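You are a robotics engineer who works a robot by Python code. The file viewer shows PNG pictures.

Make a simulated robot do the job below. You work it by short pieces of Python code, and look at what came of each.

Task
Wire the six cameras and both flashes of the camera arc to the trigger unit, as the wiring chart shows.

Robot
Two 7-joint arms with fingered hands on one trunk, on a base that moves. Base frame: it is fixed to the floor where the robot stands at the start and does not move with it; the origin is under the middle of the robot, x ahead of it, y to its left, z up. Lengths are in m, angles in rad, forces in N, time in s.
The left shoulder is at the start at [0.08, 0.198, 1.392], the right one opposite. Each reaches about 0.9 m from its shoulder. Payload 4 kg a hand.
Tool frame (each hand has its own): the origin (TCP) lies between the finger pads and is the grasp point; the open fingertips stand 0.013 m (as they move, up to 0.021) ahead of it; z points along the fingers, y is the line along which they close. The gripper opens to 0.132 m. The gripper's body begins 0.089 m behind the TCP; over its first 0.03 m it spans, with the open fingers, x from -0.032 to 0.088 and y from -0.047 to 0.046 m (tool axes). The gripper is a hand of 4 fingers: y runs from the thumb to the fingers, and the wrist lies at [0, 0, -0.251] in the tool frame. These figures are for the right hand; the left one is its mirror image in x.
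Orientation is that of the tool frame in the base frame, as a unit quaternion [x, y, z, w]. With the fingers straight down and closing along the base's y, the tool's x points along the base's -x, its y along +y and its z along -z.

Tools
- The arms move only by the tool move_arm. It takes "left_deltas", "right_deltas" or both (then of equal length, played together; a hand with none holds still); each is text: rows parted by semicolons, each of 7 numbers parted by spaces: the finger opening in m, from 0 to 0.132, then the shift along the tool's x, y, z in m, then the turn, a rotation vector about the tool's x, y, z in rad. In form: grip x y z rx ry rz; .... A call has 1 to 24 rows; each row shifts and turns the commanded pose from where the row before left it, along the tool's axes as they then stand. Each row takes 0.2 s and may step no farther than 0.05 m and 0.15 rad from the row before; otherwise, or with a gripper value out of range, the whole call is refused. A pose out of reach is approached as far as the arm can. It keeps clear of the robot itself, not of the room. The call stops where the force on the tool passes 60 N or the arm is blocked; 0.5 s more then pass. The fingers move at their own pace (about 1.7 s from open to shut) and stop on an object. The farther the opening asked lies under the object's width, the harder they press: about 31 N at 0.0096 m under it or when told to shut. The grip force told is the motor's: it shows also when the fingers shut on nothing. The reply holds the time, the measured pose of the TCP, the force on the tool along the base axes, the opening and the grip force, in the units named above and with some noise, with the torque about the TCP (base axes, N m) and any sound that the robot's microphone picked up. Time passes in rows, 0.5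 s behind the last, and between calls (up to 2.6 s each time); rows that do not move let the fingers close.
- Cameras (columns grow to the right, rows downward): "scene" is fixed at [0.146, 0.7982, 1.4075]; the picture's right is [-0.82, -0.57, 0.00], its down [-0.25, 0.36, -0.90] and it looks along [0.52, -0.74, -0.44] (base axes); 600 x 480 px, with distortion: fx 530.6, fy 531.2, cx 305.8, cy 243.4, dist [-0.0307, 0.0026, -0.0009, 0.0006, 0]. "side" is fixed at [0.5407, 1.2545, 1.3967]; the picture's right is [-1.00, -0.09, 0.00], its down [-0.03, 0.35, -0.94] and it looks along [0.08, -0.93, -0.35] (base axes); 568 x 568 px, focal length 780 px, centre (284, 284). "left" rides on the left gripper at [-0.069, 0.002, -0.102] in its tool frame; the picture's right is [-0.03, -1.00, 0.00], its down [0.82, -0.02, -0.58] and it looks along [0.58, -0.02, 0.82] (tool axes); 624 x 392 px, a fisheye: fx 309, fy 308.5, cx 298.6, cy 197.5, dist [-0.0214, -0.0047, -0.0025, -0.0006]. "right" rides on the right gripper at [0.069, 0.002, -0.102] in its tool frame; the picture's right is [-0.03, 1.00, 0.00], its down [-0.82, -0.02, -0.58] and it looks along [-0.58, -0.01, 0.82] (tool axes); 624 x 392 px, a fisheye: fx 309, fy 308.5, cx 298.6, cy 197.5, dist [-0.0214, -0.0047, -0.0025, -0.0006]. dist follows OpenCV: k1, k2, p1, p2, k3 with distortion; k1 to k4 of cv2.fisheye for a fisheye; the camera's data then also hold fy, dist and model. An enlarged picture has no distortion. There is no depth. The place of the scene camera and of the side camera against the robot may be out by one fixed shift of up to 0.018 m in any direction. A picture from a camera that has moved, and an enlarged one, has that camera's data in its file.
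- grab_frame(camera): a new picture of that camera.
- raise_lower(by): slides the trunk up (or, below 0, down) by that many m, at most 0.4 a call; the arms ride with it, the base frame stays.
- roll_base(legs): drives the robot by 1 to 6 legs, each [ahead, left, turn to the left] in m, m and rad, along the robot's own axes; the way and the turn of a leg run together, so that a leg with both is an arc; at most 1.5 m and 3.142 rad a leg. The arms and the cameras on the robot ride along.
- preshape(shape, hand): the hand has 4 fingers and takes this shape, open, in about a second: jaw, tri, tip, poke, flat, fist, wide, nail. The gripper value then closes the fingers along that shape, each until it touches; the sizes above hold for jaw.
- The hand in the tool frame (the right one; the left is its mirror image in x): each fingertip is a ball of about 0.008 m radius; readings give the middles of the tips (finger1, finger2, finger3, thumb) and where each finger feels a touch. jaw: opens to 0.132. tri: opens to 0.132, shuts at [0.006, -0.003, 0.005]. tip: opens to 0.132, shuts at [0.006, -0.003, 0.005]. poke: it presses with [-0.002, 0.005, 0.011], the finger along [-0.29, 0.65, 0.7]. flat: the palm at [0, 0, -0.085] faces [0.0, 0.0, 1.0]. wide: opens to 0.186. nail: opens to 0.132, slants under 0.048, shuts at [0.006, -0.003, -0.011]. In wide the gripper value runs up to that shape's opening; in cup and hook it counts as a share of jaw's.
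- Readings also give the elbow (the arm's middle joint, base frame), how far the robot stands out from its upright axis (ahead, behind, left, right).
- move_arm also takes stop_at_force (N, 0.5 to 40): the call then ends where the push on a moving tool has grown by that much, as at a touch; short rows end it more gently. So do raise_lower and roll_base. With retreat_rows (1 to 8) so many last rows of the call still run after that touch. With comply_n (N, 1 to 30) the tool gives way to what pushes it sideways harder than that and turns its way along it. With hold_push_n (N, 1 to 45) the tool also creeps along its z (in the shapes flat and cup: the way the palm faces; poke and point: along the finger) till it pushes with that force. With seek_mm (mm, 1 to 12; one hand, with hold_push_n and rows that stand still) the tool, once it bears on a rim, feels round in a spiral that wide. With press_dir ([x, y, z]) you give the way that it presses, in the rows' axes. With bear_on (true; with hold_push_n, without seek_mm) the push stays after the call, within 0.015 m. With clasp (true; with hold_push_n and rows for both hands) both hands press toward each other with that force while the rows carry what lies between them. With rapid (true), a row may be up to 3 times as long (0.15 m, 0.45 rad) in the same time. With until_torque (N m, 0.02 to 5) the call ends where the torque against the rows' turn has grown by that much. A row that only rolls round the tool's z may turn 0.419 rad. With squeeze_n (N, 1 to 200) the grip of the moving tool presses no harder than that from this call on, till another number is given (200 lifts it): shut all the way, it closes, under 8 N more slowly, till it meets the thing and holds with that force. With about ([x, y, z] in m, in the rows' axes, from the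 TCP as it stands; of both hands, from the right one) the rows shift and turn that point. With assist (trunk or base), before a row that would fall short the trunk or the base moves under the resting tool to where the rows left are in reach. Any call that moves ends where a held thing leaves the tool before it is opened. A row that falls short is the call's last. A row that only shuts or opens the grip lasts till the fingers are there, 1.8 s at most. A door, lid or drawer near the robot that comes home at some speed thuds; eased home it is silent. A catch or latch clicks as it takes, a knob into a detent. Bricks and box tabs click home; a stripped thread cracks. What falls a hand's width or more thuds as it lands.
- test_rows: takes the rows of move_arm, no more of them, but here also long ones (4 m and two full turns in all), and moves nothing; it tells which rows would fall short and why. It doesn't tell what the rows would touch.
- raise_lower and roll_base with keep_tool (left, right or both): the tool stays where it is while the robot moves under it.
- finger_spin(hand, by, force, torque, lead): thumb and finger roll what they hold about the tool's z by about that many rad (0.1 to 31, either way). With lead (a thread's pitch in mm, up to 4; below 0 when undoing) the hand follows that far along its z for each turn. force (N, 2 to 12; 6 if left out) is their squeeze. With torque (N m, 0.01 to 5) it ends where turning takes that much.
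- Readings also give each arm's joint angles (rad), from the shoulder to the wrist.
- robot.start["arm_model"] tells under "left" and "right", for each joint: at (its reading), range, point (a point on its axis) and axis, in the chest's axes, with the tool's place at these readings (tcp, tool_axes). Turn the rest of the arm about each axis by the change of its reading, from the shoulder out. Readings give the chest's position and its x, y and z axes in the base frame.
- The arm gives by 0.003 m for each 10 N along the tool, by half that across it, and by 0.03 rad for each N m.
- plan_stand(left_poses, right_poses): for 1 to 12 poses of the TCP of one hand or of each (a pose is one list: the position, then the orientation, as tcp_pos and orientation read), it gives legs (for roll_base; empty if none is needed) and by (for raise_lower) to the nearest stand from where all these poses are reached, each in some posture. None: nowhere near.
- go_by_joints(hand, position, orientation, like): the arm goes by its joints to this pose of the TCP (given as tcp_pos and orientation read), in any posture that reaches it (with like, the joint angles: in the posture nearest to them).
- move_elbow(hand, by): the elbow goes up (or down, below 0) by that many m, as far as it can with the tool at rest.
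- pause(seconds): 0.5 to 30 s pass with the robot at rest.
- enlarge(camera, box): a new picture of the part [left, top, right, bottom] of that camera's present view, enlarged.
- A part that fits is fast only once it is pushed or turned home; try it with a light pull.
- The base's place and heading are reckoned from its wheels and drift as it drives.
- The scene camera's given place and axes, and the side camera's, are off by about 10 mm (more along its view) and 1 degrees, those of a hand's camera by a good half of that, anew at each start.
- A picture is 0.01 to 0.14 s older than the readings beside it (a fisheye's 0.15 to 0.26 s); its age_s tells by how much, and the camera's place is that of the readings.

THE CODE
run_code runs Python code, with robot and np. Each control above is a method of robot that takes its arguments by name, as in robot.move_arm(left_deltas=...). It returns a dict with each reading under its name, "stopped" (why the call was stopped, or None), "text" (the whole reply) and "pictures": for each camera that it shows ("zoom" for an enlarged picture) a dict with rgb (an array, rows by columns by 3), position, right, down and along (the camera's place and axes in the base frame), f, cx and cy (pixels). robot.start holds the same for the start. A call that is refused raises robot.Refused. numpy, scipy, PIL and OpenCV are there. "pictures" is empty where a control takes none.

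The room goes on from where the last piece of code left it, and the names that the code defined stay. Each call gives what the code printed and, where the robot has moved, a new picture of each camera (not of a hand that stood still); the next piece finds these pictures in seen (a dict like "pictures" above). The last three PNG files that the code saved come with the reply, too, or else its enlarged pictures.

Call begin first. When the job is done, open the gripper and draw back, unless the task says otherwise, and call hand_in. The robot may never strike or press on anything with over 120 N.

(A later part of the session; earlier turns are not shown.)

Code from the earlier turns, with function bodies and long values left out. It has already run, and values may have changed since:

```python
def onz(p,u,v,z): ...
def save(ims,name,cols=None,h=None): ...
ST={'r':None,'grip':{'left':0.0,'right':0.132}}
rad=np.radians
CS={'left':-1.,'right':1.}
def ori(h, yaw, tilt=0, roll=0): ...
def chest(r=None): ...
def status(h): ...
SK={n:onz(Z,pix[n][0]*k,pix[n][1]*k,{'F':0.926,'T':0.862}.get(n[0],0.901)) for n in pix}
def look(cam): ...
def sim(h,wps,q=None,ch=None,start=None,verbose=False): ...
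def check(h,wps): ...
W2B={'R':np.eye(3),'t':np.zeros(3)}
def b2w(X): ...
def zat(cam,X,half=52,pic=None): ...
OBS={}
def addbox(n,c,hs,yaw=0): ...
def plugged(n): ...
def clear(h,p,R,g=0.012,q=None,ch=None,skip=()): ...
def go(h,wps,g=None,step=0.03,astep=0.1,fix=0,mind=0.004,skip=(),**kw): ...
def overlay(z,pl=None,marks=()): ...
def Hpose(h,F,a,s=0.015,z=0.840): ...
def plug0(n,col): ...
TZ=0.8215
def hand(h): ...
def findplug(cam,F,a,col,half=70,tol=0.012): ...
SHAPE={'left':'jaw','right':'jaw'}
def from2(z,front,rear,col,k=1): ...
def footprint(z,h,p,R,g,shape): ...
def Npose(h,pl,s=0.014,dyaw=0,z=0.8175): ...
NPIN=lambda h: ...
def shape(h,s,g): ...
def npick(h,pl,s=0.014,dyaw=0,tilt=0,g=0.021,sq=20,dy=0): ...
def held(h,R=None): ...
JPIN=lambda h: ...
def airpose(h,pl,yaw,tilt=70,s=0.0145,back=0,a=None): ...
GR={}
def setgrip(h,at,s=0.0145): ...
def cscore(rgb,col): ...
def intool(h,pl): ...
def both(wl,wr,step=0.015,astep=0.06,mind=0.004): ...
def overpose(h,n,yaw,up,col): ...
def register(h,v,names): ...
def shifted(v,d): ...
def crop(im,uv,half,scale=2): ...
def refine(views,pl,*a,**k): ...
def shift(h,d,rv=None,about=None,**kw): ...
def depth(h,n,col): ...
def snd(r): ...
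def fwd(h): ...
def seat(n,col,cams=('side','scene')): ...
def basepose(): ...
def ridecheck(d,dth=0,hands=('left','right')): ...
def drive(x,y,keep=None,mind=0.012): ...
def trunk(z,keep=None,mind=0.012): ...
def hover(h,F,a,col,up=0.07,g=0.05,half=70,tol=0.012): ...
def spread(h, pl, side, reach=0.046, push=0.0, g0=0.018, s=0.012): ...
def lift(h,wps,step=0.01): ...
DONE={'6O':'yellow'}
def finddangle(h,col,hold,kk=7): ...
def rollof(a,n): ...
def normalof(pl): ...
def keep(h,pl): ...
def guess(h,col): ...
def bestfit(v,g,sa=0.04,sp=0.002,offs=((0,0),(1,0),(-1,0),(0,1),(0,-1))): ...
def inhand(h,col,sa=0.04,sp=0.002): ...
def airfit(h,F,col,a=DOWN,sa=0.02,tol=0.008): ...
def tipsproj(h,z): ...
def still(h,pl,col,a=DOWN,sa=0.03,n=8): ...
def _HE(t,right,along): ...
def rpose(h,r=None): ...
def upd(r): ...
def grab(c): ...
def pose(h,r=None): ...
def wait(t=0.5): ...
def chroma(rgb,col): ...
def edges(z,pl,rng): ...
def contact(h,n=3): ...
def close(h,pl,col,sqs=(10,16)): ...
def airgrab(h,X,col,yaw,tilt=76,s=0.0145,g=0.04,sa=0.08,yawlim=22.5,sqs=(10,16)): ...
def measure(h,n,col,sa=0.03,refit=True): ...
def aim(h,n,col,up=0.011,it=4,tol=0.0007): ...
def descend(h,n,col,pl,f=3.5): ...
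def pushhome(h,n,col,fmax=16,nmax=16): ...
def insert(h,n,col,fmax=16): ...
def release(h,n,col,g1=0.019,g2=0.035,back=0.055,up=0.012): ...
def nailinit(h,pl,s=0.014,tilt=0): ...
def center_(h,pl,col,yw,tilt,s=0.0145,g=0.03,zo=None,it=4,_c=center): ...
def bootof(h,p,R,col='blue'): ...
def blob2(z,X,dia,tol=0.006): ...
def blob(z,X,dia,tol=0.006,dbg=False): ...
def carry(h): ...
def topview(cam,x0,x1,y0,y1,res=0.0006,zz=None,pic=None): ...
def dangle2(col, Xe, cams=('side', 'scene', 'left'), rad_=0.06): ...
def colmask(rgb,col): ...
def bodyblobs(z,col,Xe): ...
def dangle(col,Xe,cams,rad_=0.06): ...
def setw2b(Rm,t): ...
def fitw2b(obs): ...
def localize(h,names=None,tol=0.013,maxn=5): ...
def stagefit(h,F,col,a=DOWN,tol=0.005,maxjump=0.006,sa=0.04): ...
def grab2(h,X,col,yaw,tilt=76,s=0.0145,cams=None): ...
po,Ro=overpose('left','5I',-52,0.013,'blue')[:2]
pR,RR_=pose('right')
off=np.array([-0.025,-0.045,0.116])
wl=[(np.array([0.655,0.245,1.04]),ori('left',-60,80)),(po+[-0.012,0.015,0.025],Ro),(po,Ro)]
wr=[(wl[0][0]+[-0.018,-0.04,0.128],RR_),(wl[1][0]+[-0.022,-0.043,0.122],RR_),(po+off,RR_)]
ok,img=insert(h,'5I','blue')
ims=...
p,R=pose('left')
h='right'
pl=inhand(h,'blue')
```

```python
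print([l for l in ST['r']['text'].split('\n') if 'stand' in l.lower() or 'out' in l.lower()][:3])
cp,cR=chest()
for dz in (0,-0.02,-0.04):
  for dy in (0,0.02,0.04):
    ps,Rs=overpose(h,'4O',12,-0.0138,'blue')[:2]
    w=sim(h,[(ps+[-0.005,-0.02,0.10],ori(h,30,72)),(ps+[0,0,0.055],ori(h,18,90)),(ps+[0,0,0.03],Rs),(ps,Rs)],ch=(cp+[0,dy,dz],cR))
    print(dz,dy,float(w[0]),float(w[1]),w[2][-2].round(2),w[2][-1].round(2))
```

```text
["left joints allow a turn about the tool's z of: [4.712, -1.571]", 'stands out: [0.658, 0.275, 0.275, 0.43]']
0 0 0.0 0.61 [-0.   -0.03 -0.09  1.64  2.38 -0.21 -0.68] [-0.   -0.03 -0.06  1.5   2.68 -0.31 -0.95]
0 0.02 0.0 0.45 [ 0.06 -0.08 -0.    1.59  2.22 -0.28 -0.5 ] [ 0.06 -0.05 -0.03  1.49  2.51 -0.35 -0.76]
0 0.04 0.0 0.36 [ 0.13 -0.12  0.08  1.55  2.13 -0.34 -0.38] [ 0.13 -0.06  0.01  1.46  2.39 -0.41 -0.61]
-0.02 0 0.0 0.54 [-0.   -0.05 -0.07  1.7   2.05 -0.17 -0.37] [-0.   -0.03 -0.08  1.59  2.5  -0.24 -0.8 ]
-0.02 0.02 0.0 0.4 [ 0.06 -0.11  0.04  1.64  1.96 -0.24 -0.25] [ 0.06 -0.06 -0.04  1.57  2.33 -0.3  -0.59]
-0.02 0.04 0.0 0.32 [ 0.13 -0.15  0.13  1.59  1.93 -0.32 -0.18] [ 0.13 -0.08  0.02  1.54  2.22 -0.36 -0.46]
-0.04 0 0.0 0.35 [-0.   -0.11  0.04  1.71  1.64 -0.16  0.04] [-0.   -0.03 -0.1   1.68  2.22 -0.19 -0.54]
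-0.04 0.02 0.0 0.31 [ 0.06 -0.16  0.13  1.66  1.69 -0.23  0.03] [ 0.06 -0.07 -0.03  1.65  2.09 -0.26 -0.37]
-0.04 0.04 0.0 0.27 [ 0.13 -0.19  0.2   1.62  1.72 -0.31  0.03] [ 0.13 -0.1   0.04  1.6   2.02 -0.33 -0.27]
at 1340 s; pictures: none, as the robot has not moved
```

```python
lift(h,[(np.array([0.652,0.24,1.05]),ori(h,42,58))],step=0.01)
drive(0.02,0.447,keep='right')
trunk(1.31,keep='right')
hand(h); print(chest()[0])
po,Ro=overpose(h,'4O',11,0.013,'blue')[:2]
wps=[(np.array([0.652,0.275,1.03]),ori(h,28,75)),(po+[-0.006,0.0,0.035],ori(h,15,90))]
for p,R in wps: print(np.linalg.norm(bootof(h,p,R)-(SK['5I']+[0,0,0.038])),clear(h,p,R,0.003))
print(sim(h,wps+[(po,Ro)],verbose=True)[:2])
lift(h,wps,step=0.012)
wait(0.5); localize(h,tol=0.008); pl=inhand(h,'blue'); keep(h,pl)
po,Ro=overpose(h,'4O',11,0.013,'blue')[:2]
lift(h,[(po+[0,0,0.003],Ro)],step=0.008)
pl=aim(h,'4O','blue'); status(h)
v=zat('side',pl['F']+[0,0,0.005],47)
save([overlay(pl['z'],pl),overlay(v,pl)],'a.png',h=600)
```

```text
right w 0.0 f 20.1 tips [[-0.0184, 0.0111, -0.0119], [-0.0176, -0.0092, -0.0108]] touch [None, [-0.0192, 0.0062, -0.012], [-0.0173, -0.005, -0.0115], None] F [-0.2, -0.9, -0.2]
base [0.0241, 0.4491, 0.071] None
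chest [0.0246, 0.4489, 1.3111] None
right w 0.0 f 20.5 tips [[-0.0184, 0.0111, -0.0119], [-0.0176, -0.0092, -0.0108]] touch [None, [-0.0197, 0.0063, -0.0115], [-0.0175, -0.0048, -0.0114], None] F [0.4, -0.3, 0.3]
[0.0246 0.4489 1.3111]
0.10568820564117999 (0.0589, 'cabC', 43)
0.08090051004640011 (0.0383, 'boot5I', 17)
   0.0 [ 0.37 -0.41  0.85  1.49  1.27 -1.16  0.98]
   0.0 [ 0.14 -0.34  0.47  1.58  1.3  -0.41  0.51]
   0.0 [ 0.08 -0.1   0.02  1.67  1.89 -0.24 -0.18]
(np.float64(0.0), np.float64(0.43))
right w 0.0 f 19.8 tips [[-0.0184, 0.0111, -0.0119], [-0.0176, -0.0092, -0.0108]] touch [None, [-0.0183, 0.0058, -0.0113], [-0.0177, -0.0052, -0.0115], None] F [0.4, -0.3, 0.6]
localize ['4I', '4O', 'FR', '3O'] shift mm [ 1.2 -2.3  0. ] rot 0.38 res 0.59 total rot 1.55
right F [0.6561 0.3014 0.9626] tilt 3.5 a [-0.052 -0.03  -0.998] roll 31 cost 20.2 [101] | s 17.0 off [-0.1  0.   2.3] at [-0.998  0.013 -0.061]
   good 87
right w 0.0 f 20.0 tips [[-0.0184, 0.0111, -0.0119], [-0.0176, -0.0092, -0.0108]] touch [None, [-0.0195, 0.0062, -0.0117], [-0.0184, -0.0049, -0.0113], None] F [-0.2, -0.3, -0.7]
right F [0.6636 0.2979 0.9285] tilt 1.4 a [-0.025 -0.005 -1.   ] roll 35 cost 30.0 [96] | s 16.6 off [-0.2  0.   2.2] at [-0.997  0.011 -0.078]
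  reg [0.8 0.2 0.6] tip-socket mm [-0.9 -1.1 16.1] tilt 1.4
  reg [ 1.7 -0.2  1.3] tip-socket mm [ 1.2  1.1 10.9] tilt 0.1
  reg [0.8 0.  0.7] tip-socket mm [-0.6  0.6 11.1] tilt 0.2
  reg [ 1.3 -0.7  0.8] tip-socket mm [ 0.3 -0.6 12.1] tilt 0.2
right p [0.67, 0.2995, 0.9607] q [0.091, -0.131, 0.063, 1.648, 1.967, -0.26, -0.243] F [-0.5, -0.1, -0.1] w 0.0 20.0 elbow [0.1167, 0.2544, 0.9755] chest [0.0226, 0.449, 1.3122]
at 1357 s; pictures: scene, right, left, side, a.png
```

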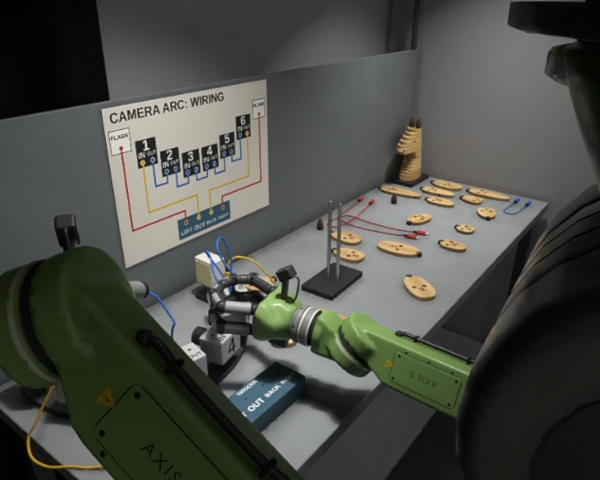

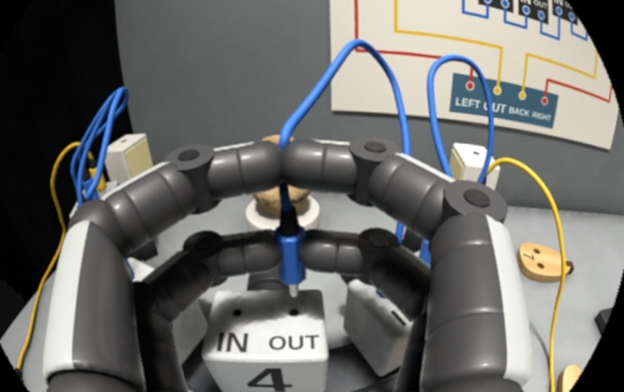

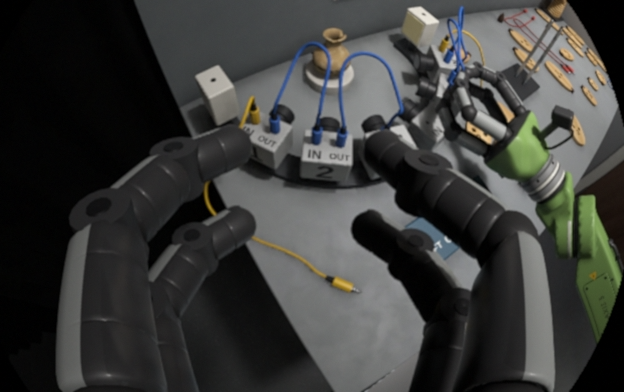

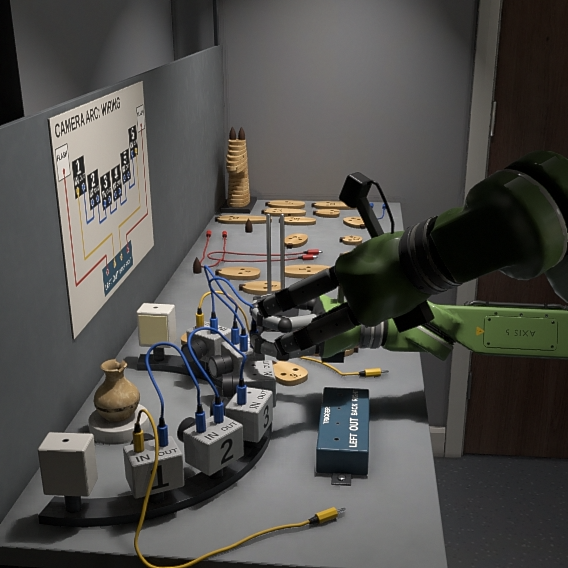

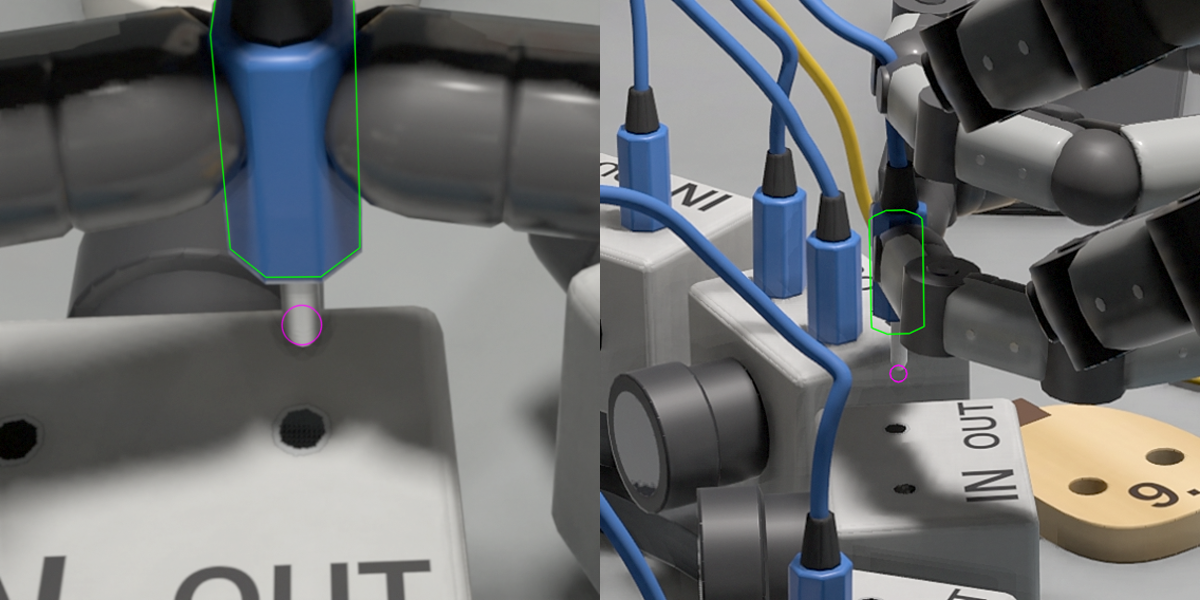

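```python
ok,img=insert(h,'4O','blue')
print(ok); hand(h)
ims=[img,zat(h,SK['4O']+[0,0,0.01],60)]
if ok:
    p,R=pose(h); print(clear(h,p,R,0.018))
    release(h,'4O','blue',g1=0.018,g2=0.018,back=0.05,up=0.018)
    ims+=[zat(h,SK['4O']+[0,0,0.01],60)]+seat('4O','blue',('side',))
save(ims,'a.png',h=400)
```

```text
right F [0.6641 0.2993 0.9242] tilt 0.4 a [-0.007  0.    -1.   ] roll 36 cost 26.1 [101] | s 16.8 off [-0.2  0.   2.5] at [-0.996  0.012 -0.088]
  reg [ 1.2 -0.6  0.8] tip-socket mm [ 0.2 -0.5 11.9] tilt 0.4
STOPPED stopped in row 16 (right hand): the force on the tool changed by as much as was asked; the commanded pose now lies on the row's line, as far along as the tool got
  tip [ 1.2 -1.6 -8.2] F [0.6, 0.6, -2.5] []
  push [(np.float64(0.8), ''), (np.float64(2.7), ''), (np.float64(4.6), ''), (np.float64(6.3), ''), (np.float64(8.0), ''), (np.float64(9.1), ''), (np.float64(10.5), ''), (np.float64(8.6), 'snap'), (np.float64(9.3), '')] tip [  1.2  -0.1 -18.1] F [ 0.35 -1.17  9.27]
  back [np.float64(5.9), np.float64(3.3), np.float64(0.7), np.float64(-2.0)] tip [  0.7  -0.8 -16.2] []
right w 0.0 f 20.4 tips [[-0.0184, 0.0111, -0.0119], [-0.0176, -0.0092, -0.0108]] touch [None, [-0.0179, 0.0062, -0.0111], [-0.0183, -0.0059, -0.0109], None] F [0.65, 0.66, -2.04]
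True
right w 0.0 f 20.1 tips [[-0.0184, 0.0111, -0.0119], [-0.0176, -0.0092, -0.0108]] touch [None, [-0.0174, 0.0064, -0.0111], [-0.0179, -0.0056, -0.0113], None] F [0.6, 0.6, -2.0]
(0.0039, 'cam5', 19)
  released [0.2, -0.8, 0.2] []
at 1376 s; pictures: scene, right, side, a.png
```

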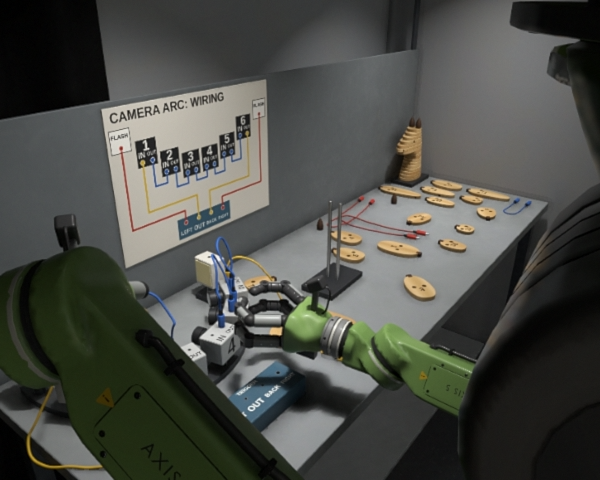

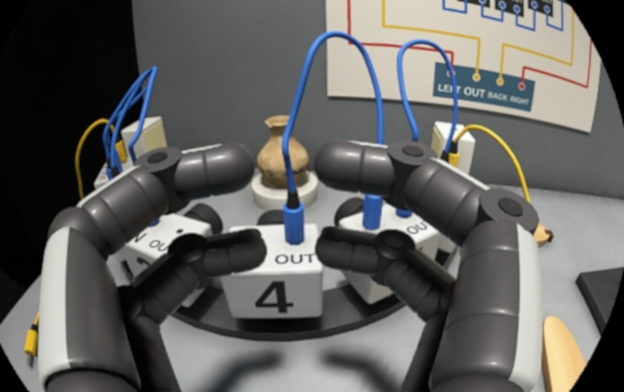

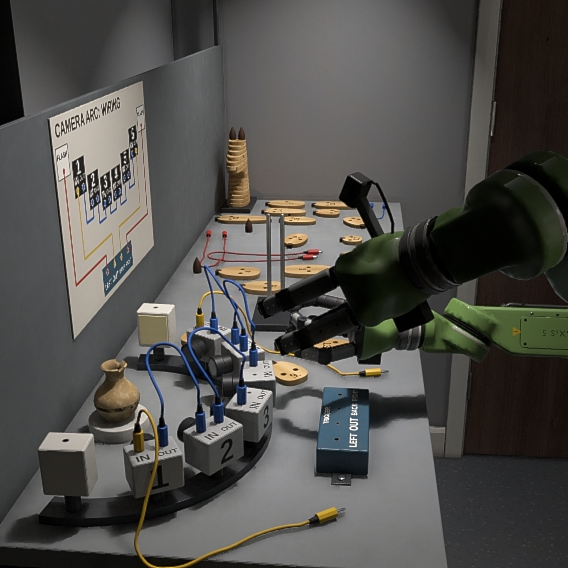

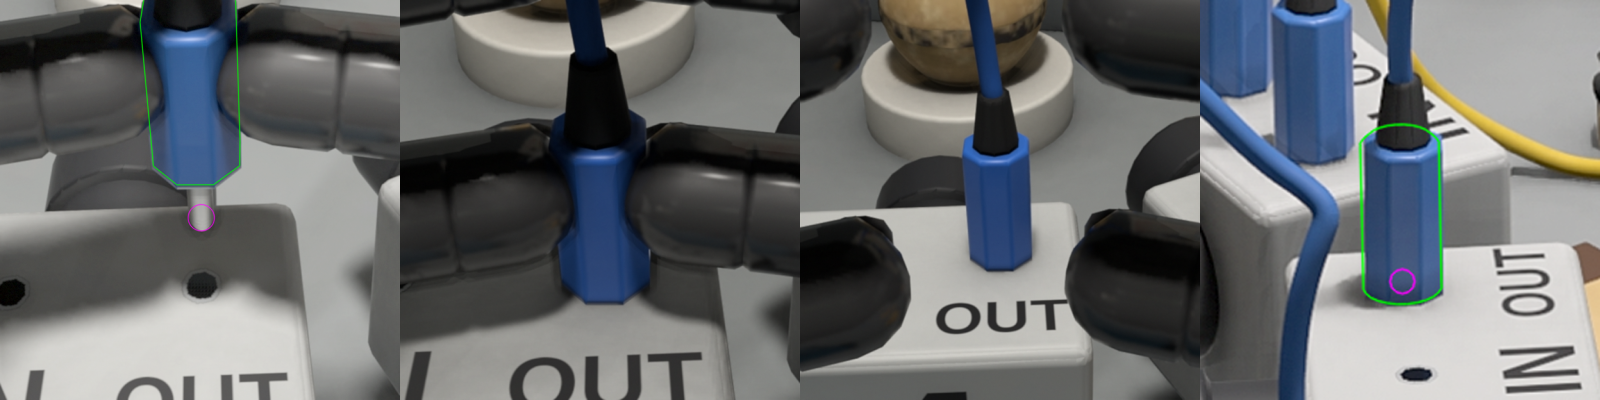

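```python
addbox('cabD',[0.72,0.26,0.985],[0.025,0.02,0.04])
GRs=dict(GR); SH=dict(SHAPE)
def fakegrip(h,shape_,s,az):
    at=np.array([-CS[h]*np.cos(rad(az)),0,np.sin(rad(az))]); pin=NPIN(h) if shape_=='nail' else JPIN(h)
    GR[h]=(np.array(pin)+at*s,at); SHAPE[h]=shape_
cabs=('cabA','cabB','cabC','cabD')
print('first: right nail 3O')
for yaw in (18,22,26,30,34):
    fakegrip('right','nail',0.017,-4); ps,Rs=overpose('right','3O',yaw,-0.0138,'blue')[:2]
    print(yaw,clear('right',ps,Rs,0.003,skip=cabs),clear('right',ps,Rs,0.018,skip=cabs))
plugged('3O')
print('second: left jaw 4I')
for s in (0.014,0.017,0.020):
  for az in (8,15,22,30):
    row=[]
    for yaw in (-26,-22,-18,-14,-10,-6,-2):
        fakegrip('left','jaw',s,az); ps,Rs=overpose('left','4I',yaw,-0.0138,'blue')[:2]
        c1=clear('left',ps,Rs,0.006,skip=cabs+('cam4',)); c2=clear('left',ps,Rs,0.015,skip=cabs+('cam4',))
        row.append('%4.1f/%4.1f %s'%(c1[0]*1000,c2[0]*1000,c2[1][0]+c2[1][-2:]))
    print(s,az,' | '.join(row))
del OBS['plug3O'],OBS['boot3O']
GR.update(GRs); SHAPE.update(SH); print(DONE,SHAPE)
```

```text
first: right nail 3O
18 (0.0007, 'plug3I', 1) (0.0004, 'plug3I', 1)
22 (0.0019, 'plug3I', 1) (0.0016, 'plug3I', 0)
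26 (0.0031, 'plug3I', 1) (0.0026, 'plug3I', 0)
30 (0.0044, 'plug3I', 1) (0.0036, 'plug4O', 21)
34 (0.0051, 'plug4O', 21) (0.0027, 'plug4O', 21)
second: left jaw 4I
0.014 8 -3.5/-6.1 p3O | -2.3/-5.0 p3O | -0.2/-2.3 p3O |  2.4/ 0.6 p3O |  1.4/-0.0 p4O |  0.3/-1.3 p4O | -0.6/-2.6 p4O
0.014 15 -3.2/-5.8 p3O | -2.4/-5.1 p3O | -0.4/-2.7 p3O |  2.0/ 0.1 p3O |  1.3/-0.0 p4O |  0.3/-1.4 p4O | -0.7/-2.7 p4O
0.014 22 -3.5/-5.4 p3O | -2.3/-5.1 p3O | -0.7/-3.2 p3O |  1.6/-0.5 p3O |  1.2/-0.2 p4O |  0.2/-1.5 p4O | -0.7/-2.8 p4O
0.014 30 -2.5/-4.5 p3O | -1.9/-4.4 p3O | -0.9/-3.5 p3O |  1.0/-1.3 p3O |  1.0/-0.4 p4O |  0.0/-1.7 p4O | -0.9/-3.0 p4O
0.017 8 -3.5/-6.1 p3O | -2.3/-5.0 p3O | -0.2/-2.3 p3O |  2.4/ 0.6 p3O |  1.4/-0.0 p4O |  0.3/-1.3 p4O | -0.6/-2.6 p4O
0.017 15 -3.2/-5.8 p3O | -2.4/-5.1 p3O | -0.4/-2.7 p3O |  2.0/ 0.1 p3O |  1.3/-0.0 p4O |  0.3/-1.4 p4O | -0.7/-2.7 p4O
0.017 22 -2.7/-5.0 p3O | -2.2/-4.8 p3O | -0.6/-3.0 p3O |  1.7/-0.4 p3O |  1.2/-0.2 p4O |  0.2/-1.5 p4O | -0.7/-2.8 p4O
0.017 30 -2.5/-3.9 b3O | -0.7/-2.5 p3O |  0.2/-1.9 p3O |  1.9/-0.1 p3O |  1.0/-0.4 p4O |  0.0/-1.7 p4O | -0.9/-3.0 p4O
0.02 8 -3.5/-6.1 p3O | -2.3/-5.0 p3O | -0.2/-2.3 p3O |  2.4/ 0.6 p3O |  1.4/-0.0 p4O |  0.3/-1.3 p4O | -0.6/-2.6 p4O
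0.02 15 -2.9/-5.1 p3O | -2.1/-4.6 p3O | -0.2/-2.4 p3O |  2.2/ 0.3 p3O |  1.3/-0.0 p4O |  0.3/-1.4 p4O | -0.7/-2.7 p4O
0.02 22 -1.2/-2.9 b3O | -0.8/-2.6 p3O |  0.5/-1.4 p3O |  2.3/ 0.6 p4O |  1.2/-0.2 p4O |  0.2/-1.5 p4O | -0.7/-2.8 p4O
0.02 30 -2.5/-3.9 b3O |  0.6/-1.9 b3O |  2.1/-0.2 b3O |  2.1/ 0.6 p4O |  1.0/-0.4 p4O |  0.0/-1.7 p4O | -0.9/-3.0 p4O
{'6O': 'yellow', '1I': 'yellow', '1O': 'blue', '2I': 'blue', '2O': 'blue', '3I': 'blue', '6I': 'blue', '5O': 'blue', '5I': 'blue', '4O': 'blue'} {'left': 'jaw', 'right': 'nail'}
at 1376 s; pictures: none, as the robot has not moved
```

```python
h='right'
p,R=pose('right')
go('right',[(p+[-0.015,0.0,0.06],ori('right',18,80)),(np.array([0.59,0.27,1.11]),ori('right',24,55))],g=0.02)
shape('right','jaw',0.09)
trunk(1.34)
b=basepose()
go('left',[(np.array([0.58,b[1]+0.17,1.14]),ori('left',-24,55))])
def turn(th):
    r=upd(robot.roll_base(legs=[[0.0,0.0,float(th)]])); print('base',basepose(),r['stopped'])
def truehead(): return basepose()[2]-np.arctan2(W2B['R'][1,0],W2B['R'][0,0])
drive(0.02,0.25)
turn(-truehead())
drive(0.03,-0.49)
status('right'); status('left'); print([l for l in ST['r']['text'].split('\n') if 'stands out' in l])
for n in ('Ea','Eb'): print(n,plug0(n,'blue'))
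```

```text
chest [0.0237, 0.4479, 1.3387] None
base [0.0192, 0.2523, 0.074] None
base [0.0182 0.2473 0.031 ] None
base [0.0333, -0.4797, 0.035] None
right p [0.5914, -0.6768, 1.1301] q [0.318, -0.522, 1.213, 1.66, 1.108, -1.831, 1.696] F [0.2, -0.5, -0.7] w 0.0883 0.2 elbow [0.1662, -0.6863, 1.0857] chest [0.0313, -0.4749, 1.3367]
left p [0.5948, -0.3266, 1.1418] q [0.098, -0.66, 1.51, 1.403, 0.988, -1.677, 1.623] F [0.2, -0.3, 0.1] w 0.0399 0.0 elbow [0.1505, -0.2713, 1.12] chest [0.0313, -0.4749, 1.3367]
['stands out: [0.608, 0.275, 0.289, 0.348]']
Ea (array([ 0.5071, -0.8231,  0.8271]), array([-0.0554, -0.9985,  0.    ]))
Eb (array([ 0.4703, -0.8204,  0.8271]), array([-0.0351, -0.9994,  0.    ]))
at 1391 s; pictures: scene, right, left, side
```

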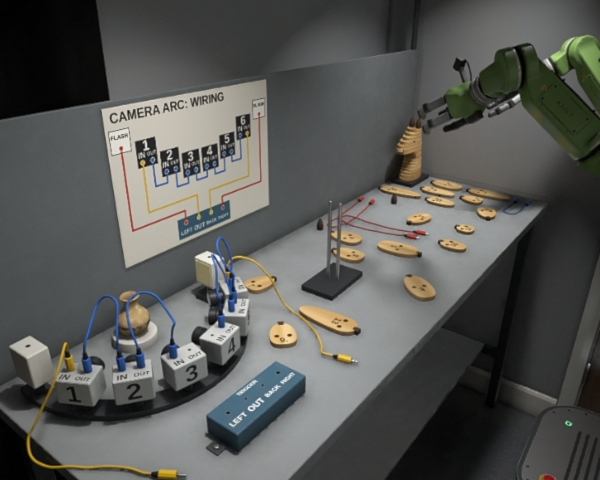

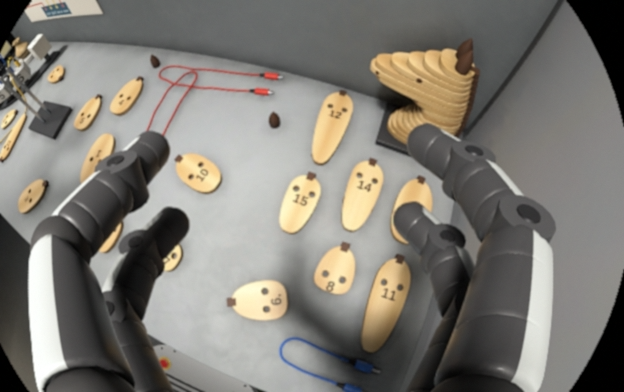

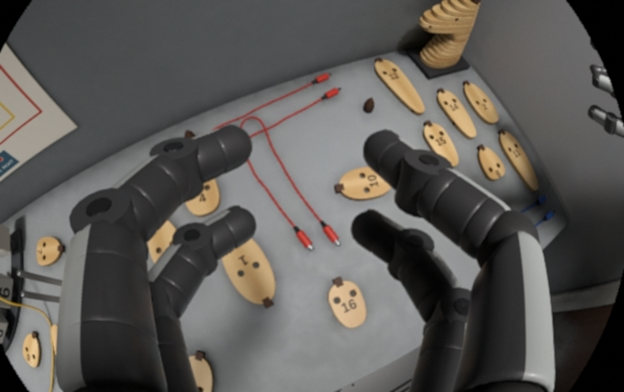

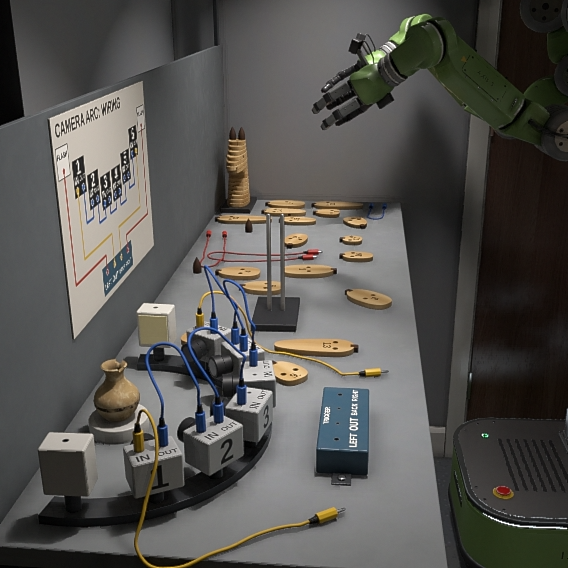

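```python
h='right'
v=seen['right']; vv=look('right')
Fa=onz(vv,374,369,TZ+0.0055); print(Fa)
aa=plug0('Ea','blue')[1]
pg,Rg=Hpose(h,Fa+[-0.018,0,0],aa)
wps=[(np.array([0.54,-0.73,1.03]),ori(h,55,20)),(pg+[0,0.01,0.09],Rg)]
print(sim(h,wps,verbose=True)[:2])
go(h,wps,g=0.11)
wait(0.5); status(h)
z=zat(h,Fa+[-0.018,0.03,0],170)
tv=topview(h,0.40,0.64,-0.92,-0.66,res=0.0004,pic=z)
save([tv,z],'a.png',h=600)
```

```text
[ 0.5012 -0.8143  0.827 ]
   0.0 [ 0.37 -0.31  1.47  0.94  1.44 -2.61  1.51]
   0.0 [ 0.3  -0.41  1.3   1.05  1.   -2.52  0.78]
(np.float64(0.0), np.float64(0.12))
right p [0.4844, -0.7697, 0.9299] q [0.3, -0.372, 1.18, 1.159, 1.058, -2.59, 0.848] F [-0.2, 0.4, 0.4] w 0.108 0.0 elbow [0.2004, -0.6923, 1.0969] chest [0.0329, -0.4772, 1.3433]
at 1395 s; pictures: scene, right, side, a.png
```

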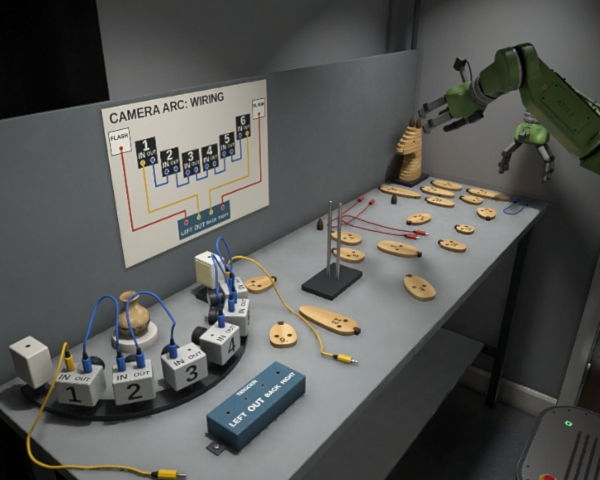

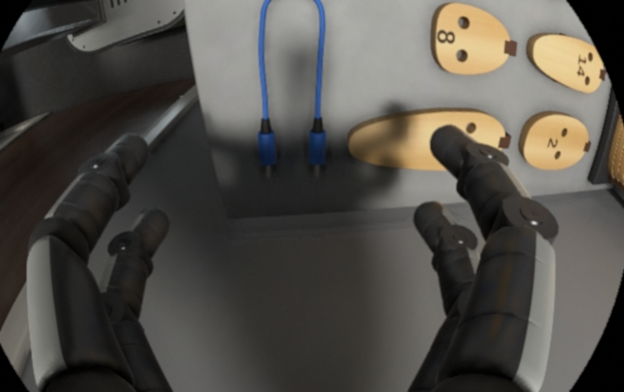

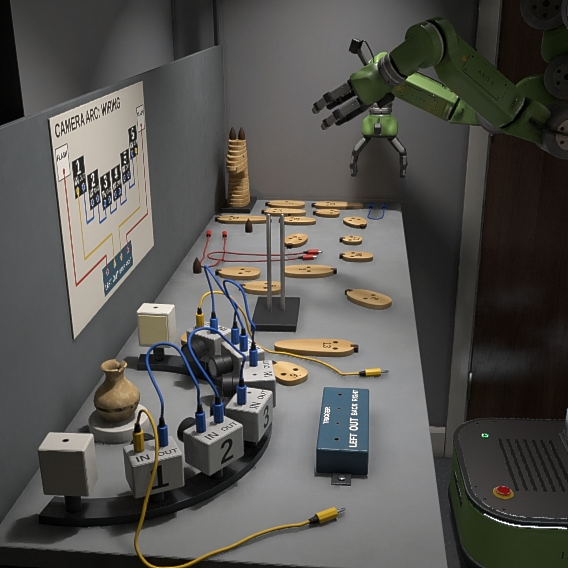

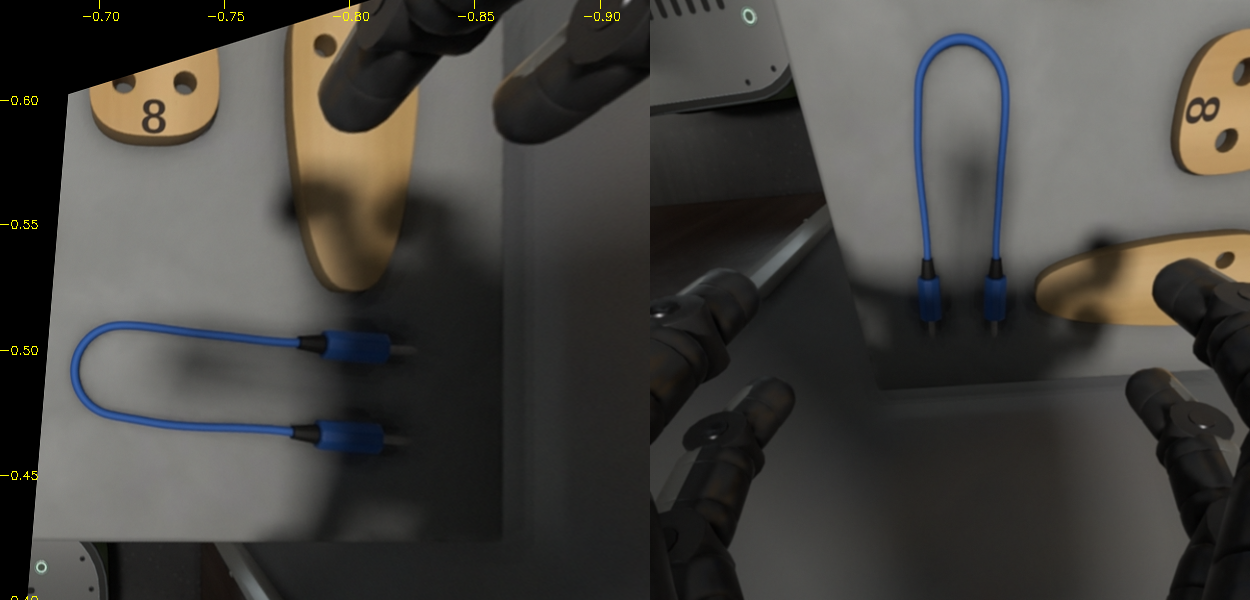

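```python
k=z['rgb'].shape[0]/600
F1,a1=from2(z,(931-650,320),(929-650,280),'blue',k)
pb=findplug(h,F1,a1,'blue',tol=0.006)
side=np.cross([0,0,1.],pb['a']); side*=np.sign(side[0]); print(side)
F,a=spread(h,pb,side,reach=0.032)
F,a=spread(h,pb,-side,reach=0.018,push=0.014)
pb=hover(h,F,a,'blue',up=0.06,g=0.09,half=140,tol=0.008)
pg,Rg=Npose(h,pb,0.015)
save([overlay(pb['z'],pb),footprint(pb['z'],h,pg,Rg,0.021,'nail')],'a.png',h=600)
```

```text
plug [ 0.465  -0.8095  0.8271] 85.8 cost 8.2 [331]
[ 0.9973 -0.073   0.    ]
at [-0.     -0.0006 -0.0003]
STOPPED stopped in row 10 (right hand): the force on the tool changed by as much as was asked; the commanded pose now lies on the row's line, as far along as the tool got
touch z 0.8347693093775803
right w 0.0338 f 0.1 tips [[-0.0184, 0.0236, 0.0056], [-0.0177, -0.0244, 0.0053]] touch [None, [-0.0184, 0.0341, 0.0053], None, None] F [-0.5, 0.0, 0.6]
at [ 0.     -0.0006  0.0005]
STOPPED stopped in row 11 (right hand): the force on the tool changed by as much as was asked; the commanded pose now lies on the row's line, as far along as the tool got
off target right [0.0048 0.0068]
touch z 0.8356476336179267
right w 0.0167 f 0.1 tips [[-0.0182, 0.0156, 0.0048], [-0.0189, -0.0161, 0.0049]] touch None F [0.4, 0.1, 0.6]
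plug [ 0.4464 -0.8086  0.8271] 75.5 cost 8.2 [156]
at 1415 s; pictures: scene, right, side, a.png
```

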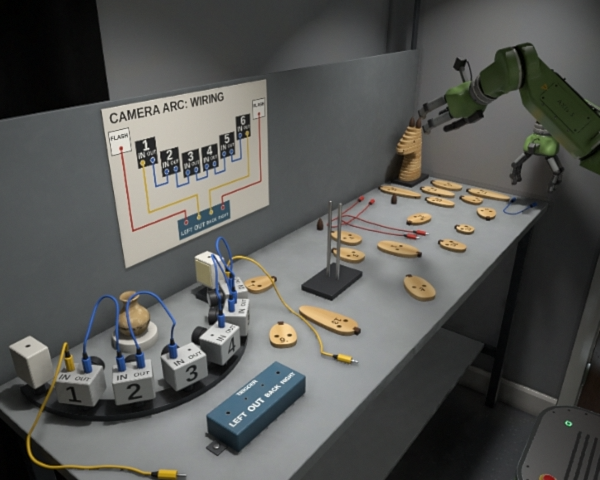

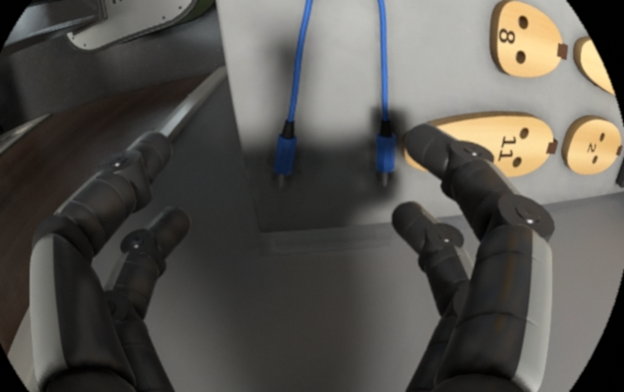

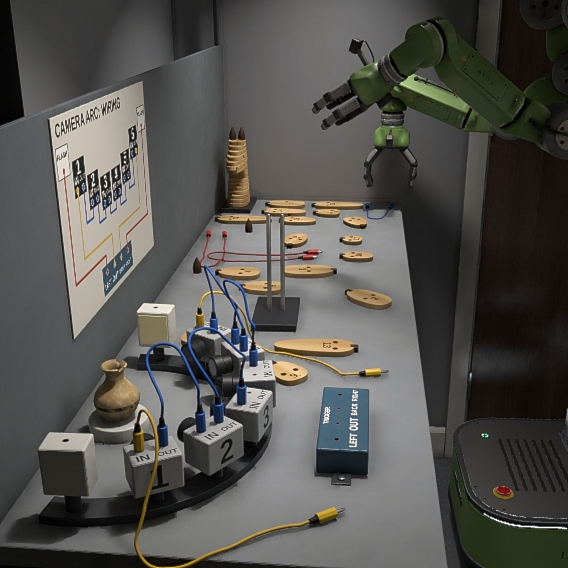

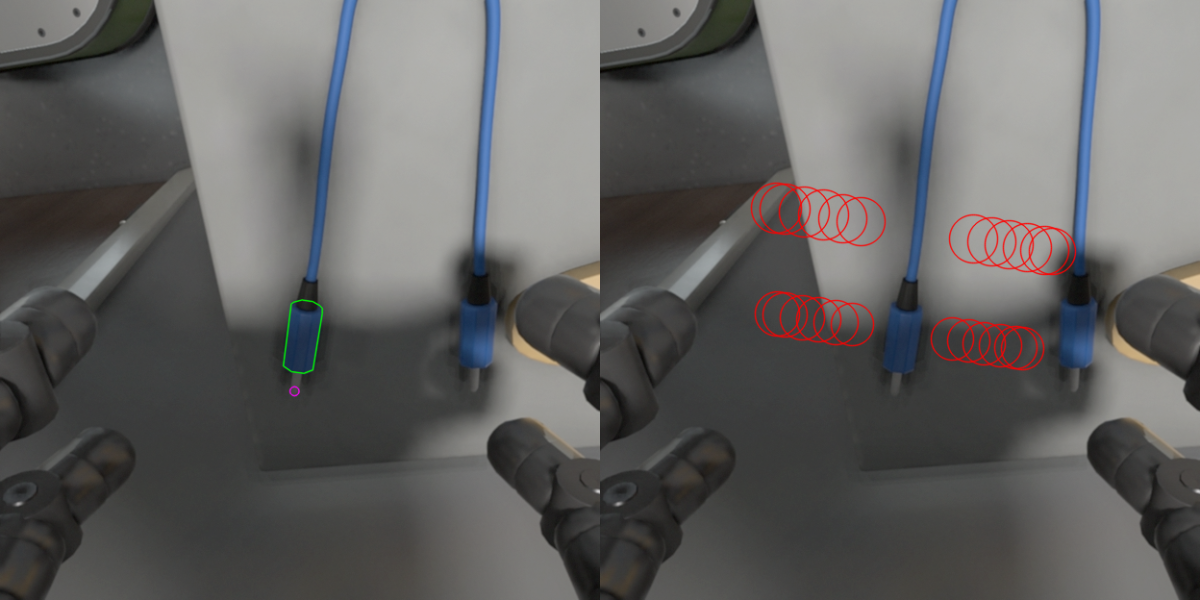

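```python
pb=findplug(h,pb['F'],pb['a'],'blue',tol=0.005)
npick(h,pb,s=0.0155)
print(held(h))
img=nailinit(h,pb,0.0155)
save([img],'a.png',h=500)
```

```text
plug [ 0.4465 -0.8086  0.8271] 75.5 cost 23.0 [381]
at [ 0.4524 -0.776   0.8268] want [ 0.4548 -0.7762  0.8175]
down [ 0.4531 -0.7762  0.8163] [-0.3, -0.1, 3.3] [[0.0177, 0.0183, -0.0028], [-0.0194, 0.0174, -0.003], [-0.0187, -0.0198, -0.0029], [0.0179, -0.0179, -0.0031]]
right w 0.0024 f 4.8 tips [[-0.0185, 0.0114, -0.0121], [-0.0177, -0.0108, -0.0117]] touch [[0.0183, 0.0058, -0.0025], [-0.0192, 0.0063, -0.0122], [-0.0182, -0.0054, -0.0113], None] F [-0.35, 0.14, 3.85]
right w 0.0019 f 5.8 tips [[-0.0185, 0.0114, -0.0121], [-0.0177, -0.0108, -0.0117]] touch [None, [-0.0203, 0.0052, -0.0105], [-0.0181, -0.0047, -0.0105], None] F [-0.5, 0.5, -0.6]
right w 0.0007 f 19.7 tips [[-0.0172, 0.0112, -0.0128], [-0.0174, -0.0101, -0.0111]] touch [None, [-0.0191, 0.0063, -0.012], [-0.0176, -0.0061, -0.012], None] F [0.18, 0.33, -0.49]
True
right F [ 0.4462 -0.8104  0.8526] tilt 91.7 a [-0.211 -0.977  0.029] roll 3 cost 26.4 [102] | s 17.5 off [-0.  -0.   1.3] at [-0.999  0.039 -0.032]
   good 83
at 1430 s; pictures: scene, right, side, a.png
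```

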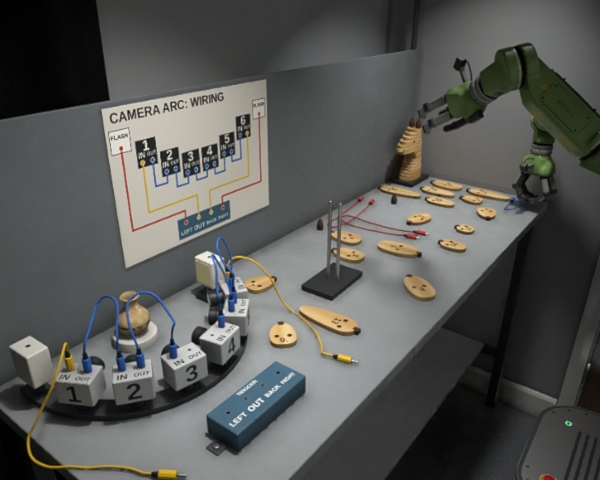

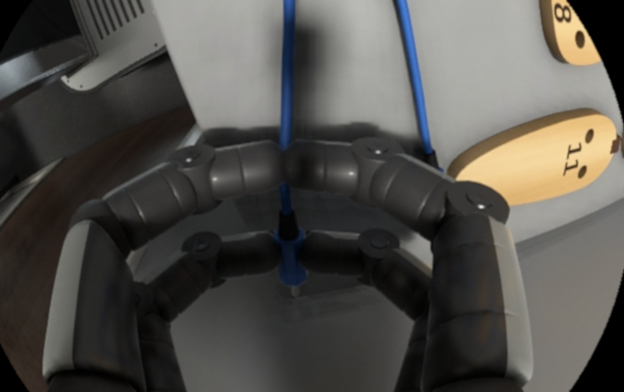

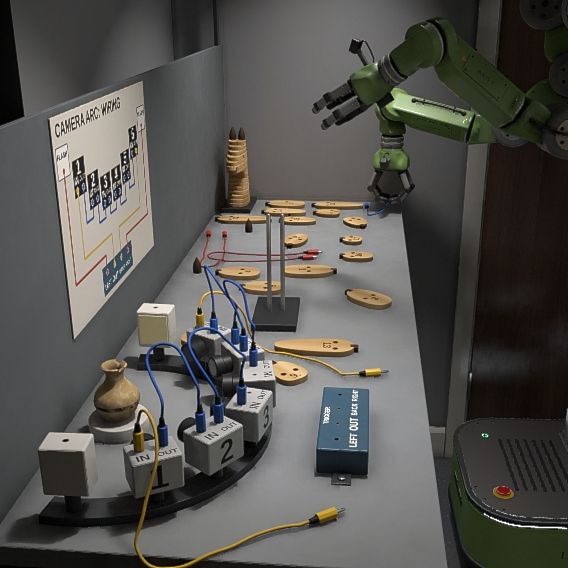

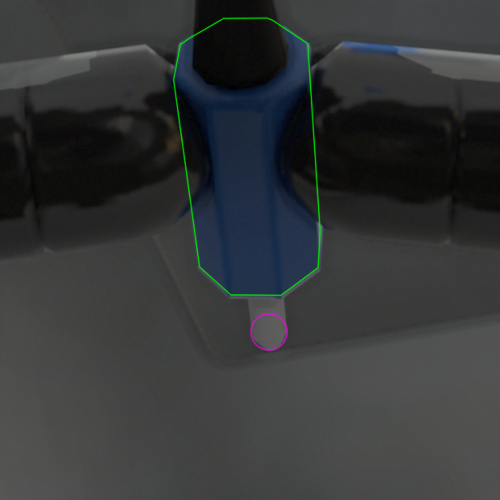

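```python
p,R=pose(h)
wps=[(np.array([0.465,-0.77,0.92]),R),(np.array([0.48,-0.755,1.0]),ori(h,65,12)),(np.array([0.50,-0.73,1.08]),ori(h,55,28)),(np.array([0.56,-0.65,1.18]),ori(h,50,44)),(np.array([0.58,-0.61,1.235]),ori(h,50,48))]
print(sim(h,wps,verbose=True)[:2], check(h,wps))
lift(h,wps,step=0.012)
save([zat('side',[0.55,-0.75,0.86],60)],'a.png',h=500)
drive(0.025,0.39)
b=basepose(); print(b)
hand(h)
```

```text
0.0 [ 0.31 -0.5   1.3   1.11  0.96 -2.46  0.93]
   0.0 [ 0.4  -0.56  1.62  0.95  1.3  -2.61  1.24]
   0.0 [ 0.49 -0.52  1.63  1.07  1.77 -2.78  1.66]
   0.0 [ 0.36 -0.33  1.56  1.16  1.75 -2.51  1.81]
   0.0 [ 0.27 -0.18  1.55  1.12  1.75 -2.47  1.92]
(np.float64(0.0), np.float64(0.13)) True
right w 0.0003 f 19.6 tips [[-0.0172, 0.0112, -0.0128], [-0.0174, -0.0101, -0.0111]] touch [None, [-0.0186, 0.0061, -0.0115], [-0.0184, -0.0046, -0.0102], None] F [-0.1, -0.2, -0.5]
base [0.0263, 0.3731, 0.034] None
[0.0263 0.3731 0.034 ]
right w 0.0003 f 19.9 tips [[-0.0172, 0.0112, -0.0128], [-0.0174, -0.0101, -0.0111]] touch [None, [-0.0187, 0.0053, -0.0103], [-0.0187, -0.0044, -0.0092], None] F [-0.2, -1.0, -0.2]
at 1447 s; pictures: scene, right, left, side, a.png
```

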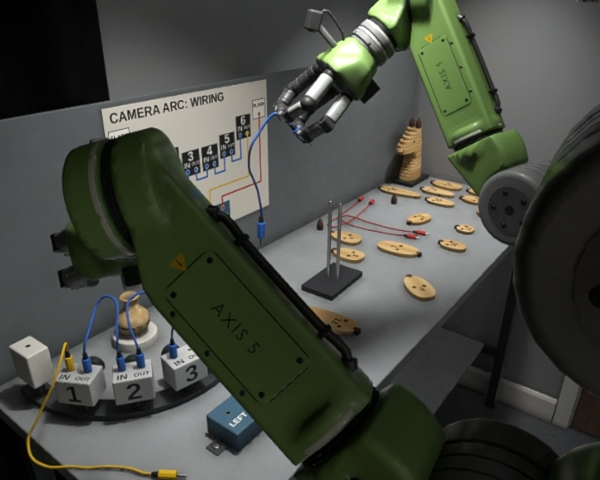

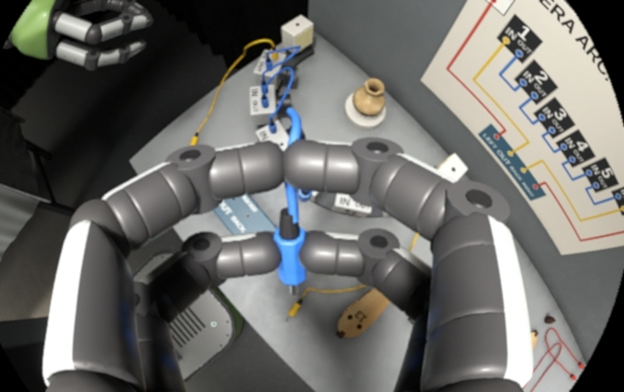

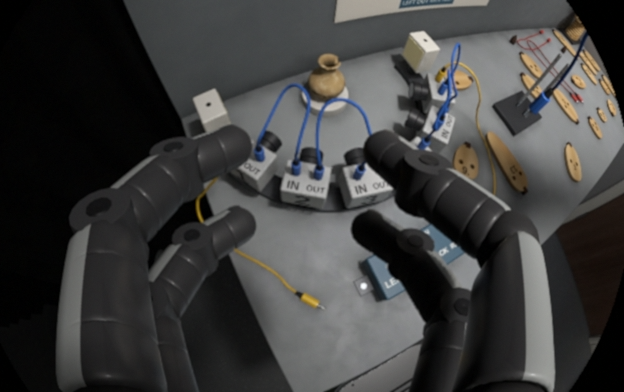

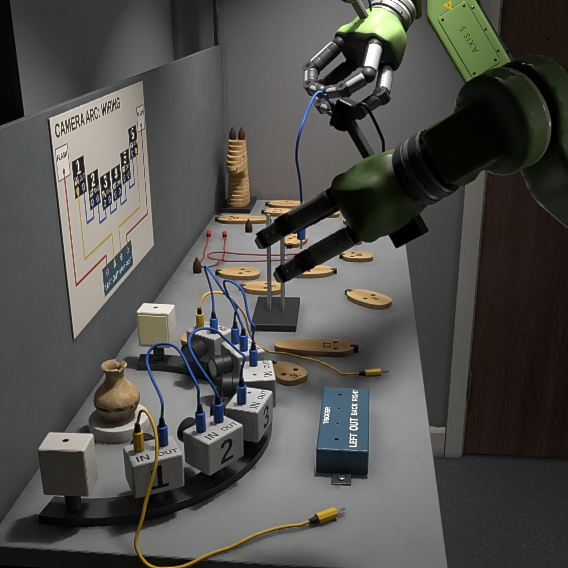

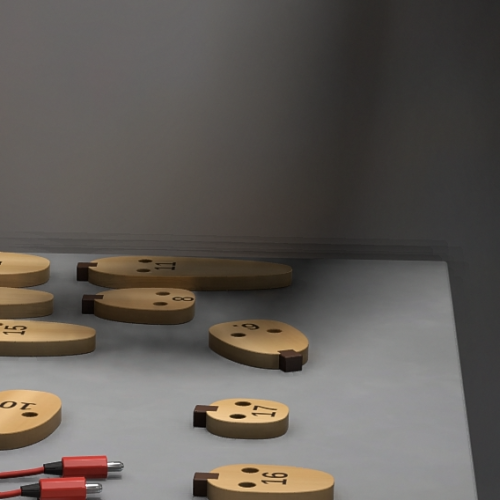

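```python
pl=inhand('right','blue'); i0=overlay(pl['z'],pl)
go('left',[(np.array([0.585,0.45,1.12]),ori('left',-42,63))],g=0.06)
wait(0.7)
print(localize('left'))
z=zat('left',SK['4I'],120)
save([i0,overlay(z,None,[SK[n] for n in SK])],'a.png',h=700)
```

```text
right F [0.5534 0.2164 1.2148] tilt 45.3 a [-0.443 -0.556 -0.703] roll 10 cost 44.4 [113] | s 18.7 off [-0.2 -0.1  3.3] at [-0.998  0.015 -0.057]
   good 72
localize ['3O', '4I', 'FR', 'TO', 'TB'] shift mm [1.2 2.9 0. ] rot -0.13 res 0.2 total rot 1.42
True
at 1449 s; pictures: scene, left, side, a.png
```

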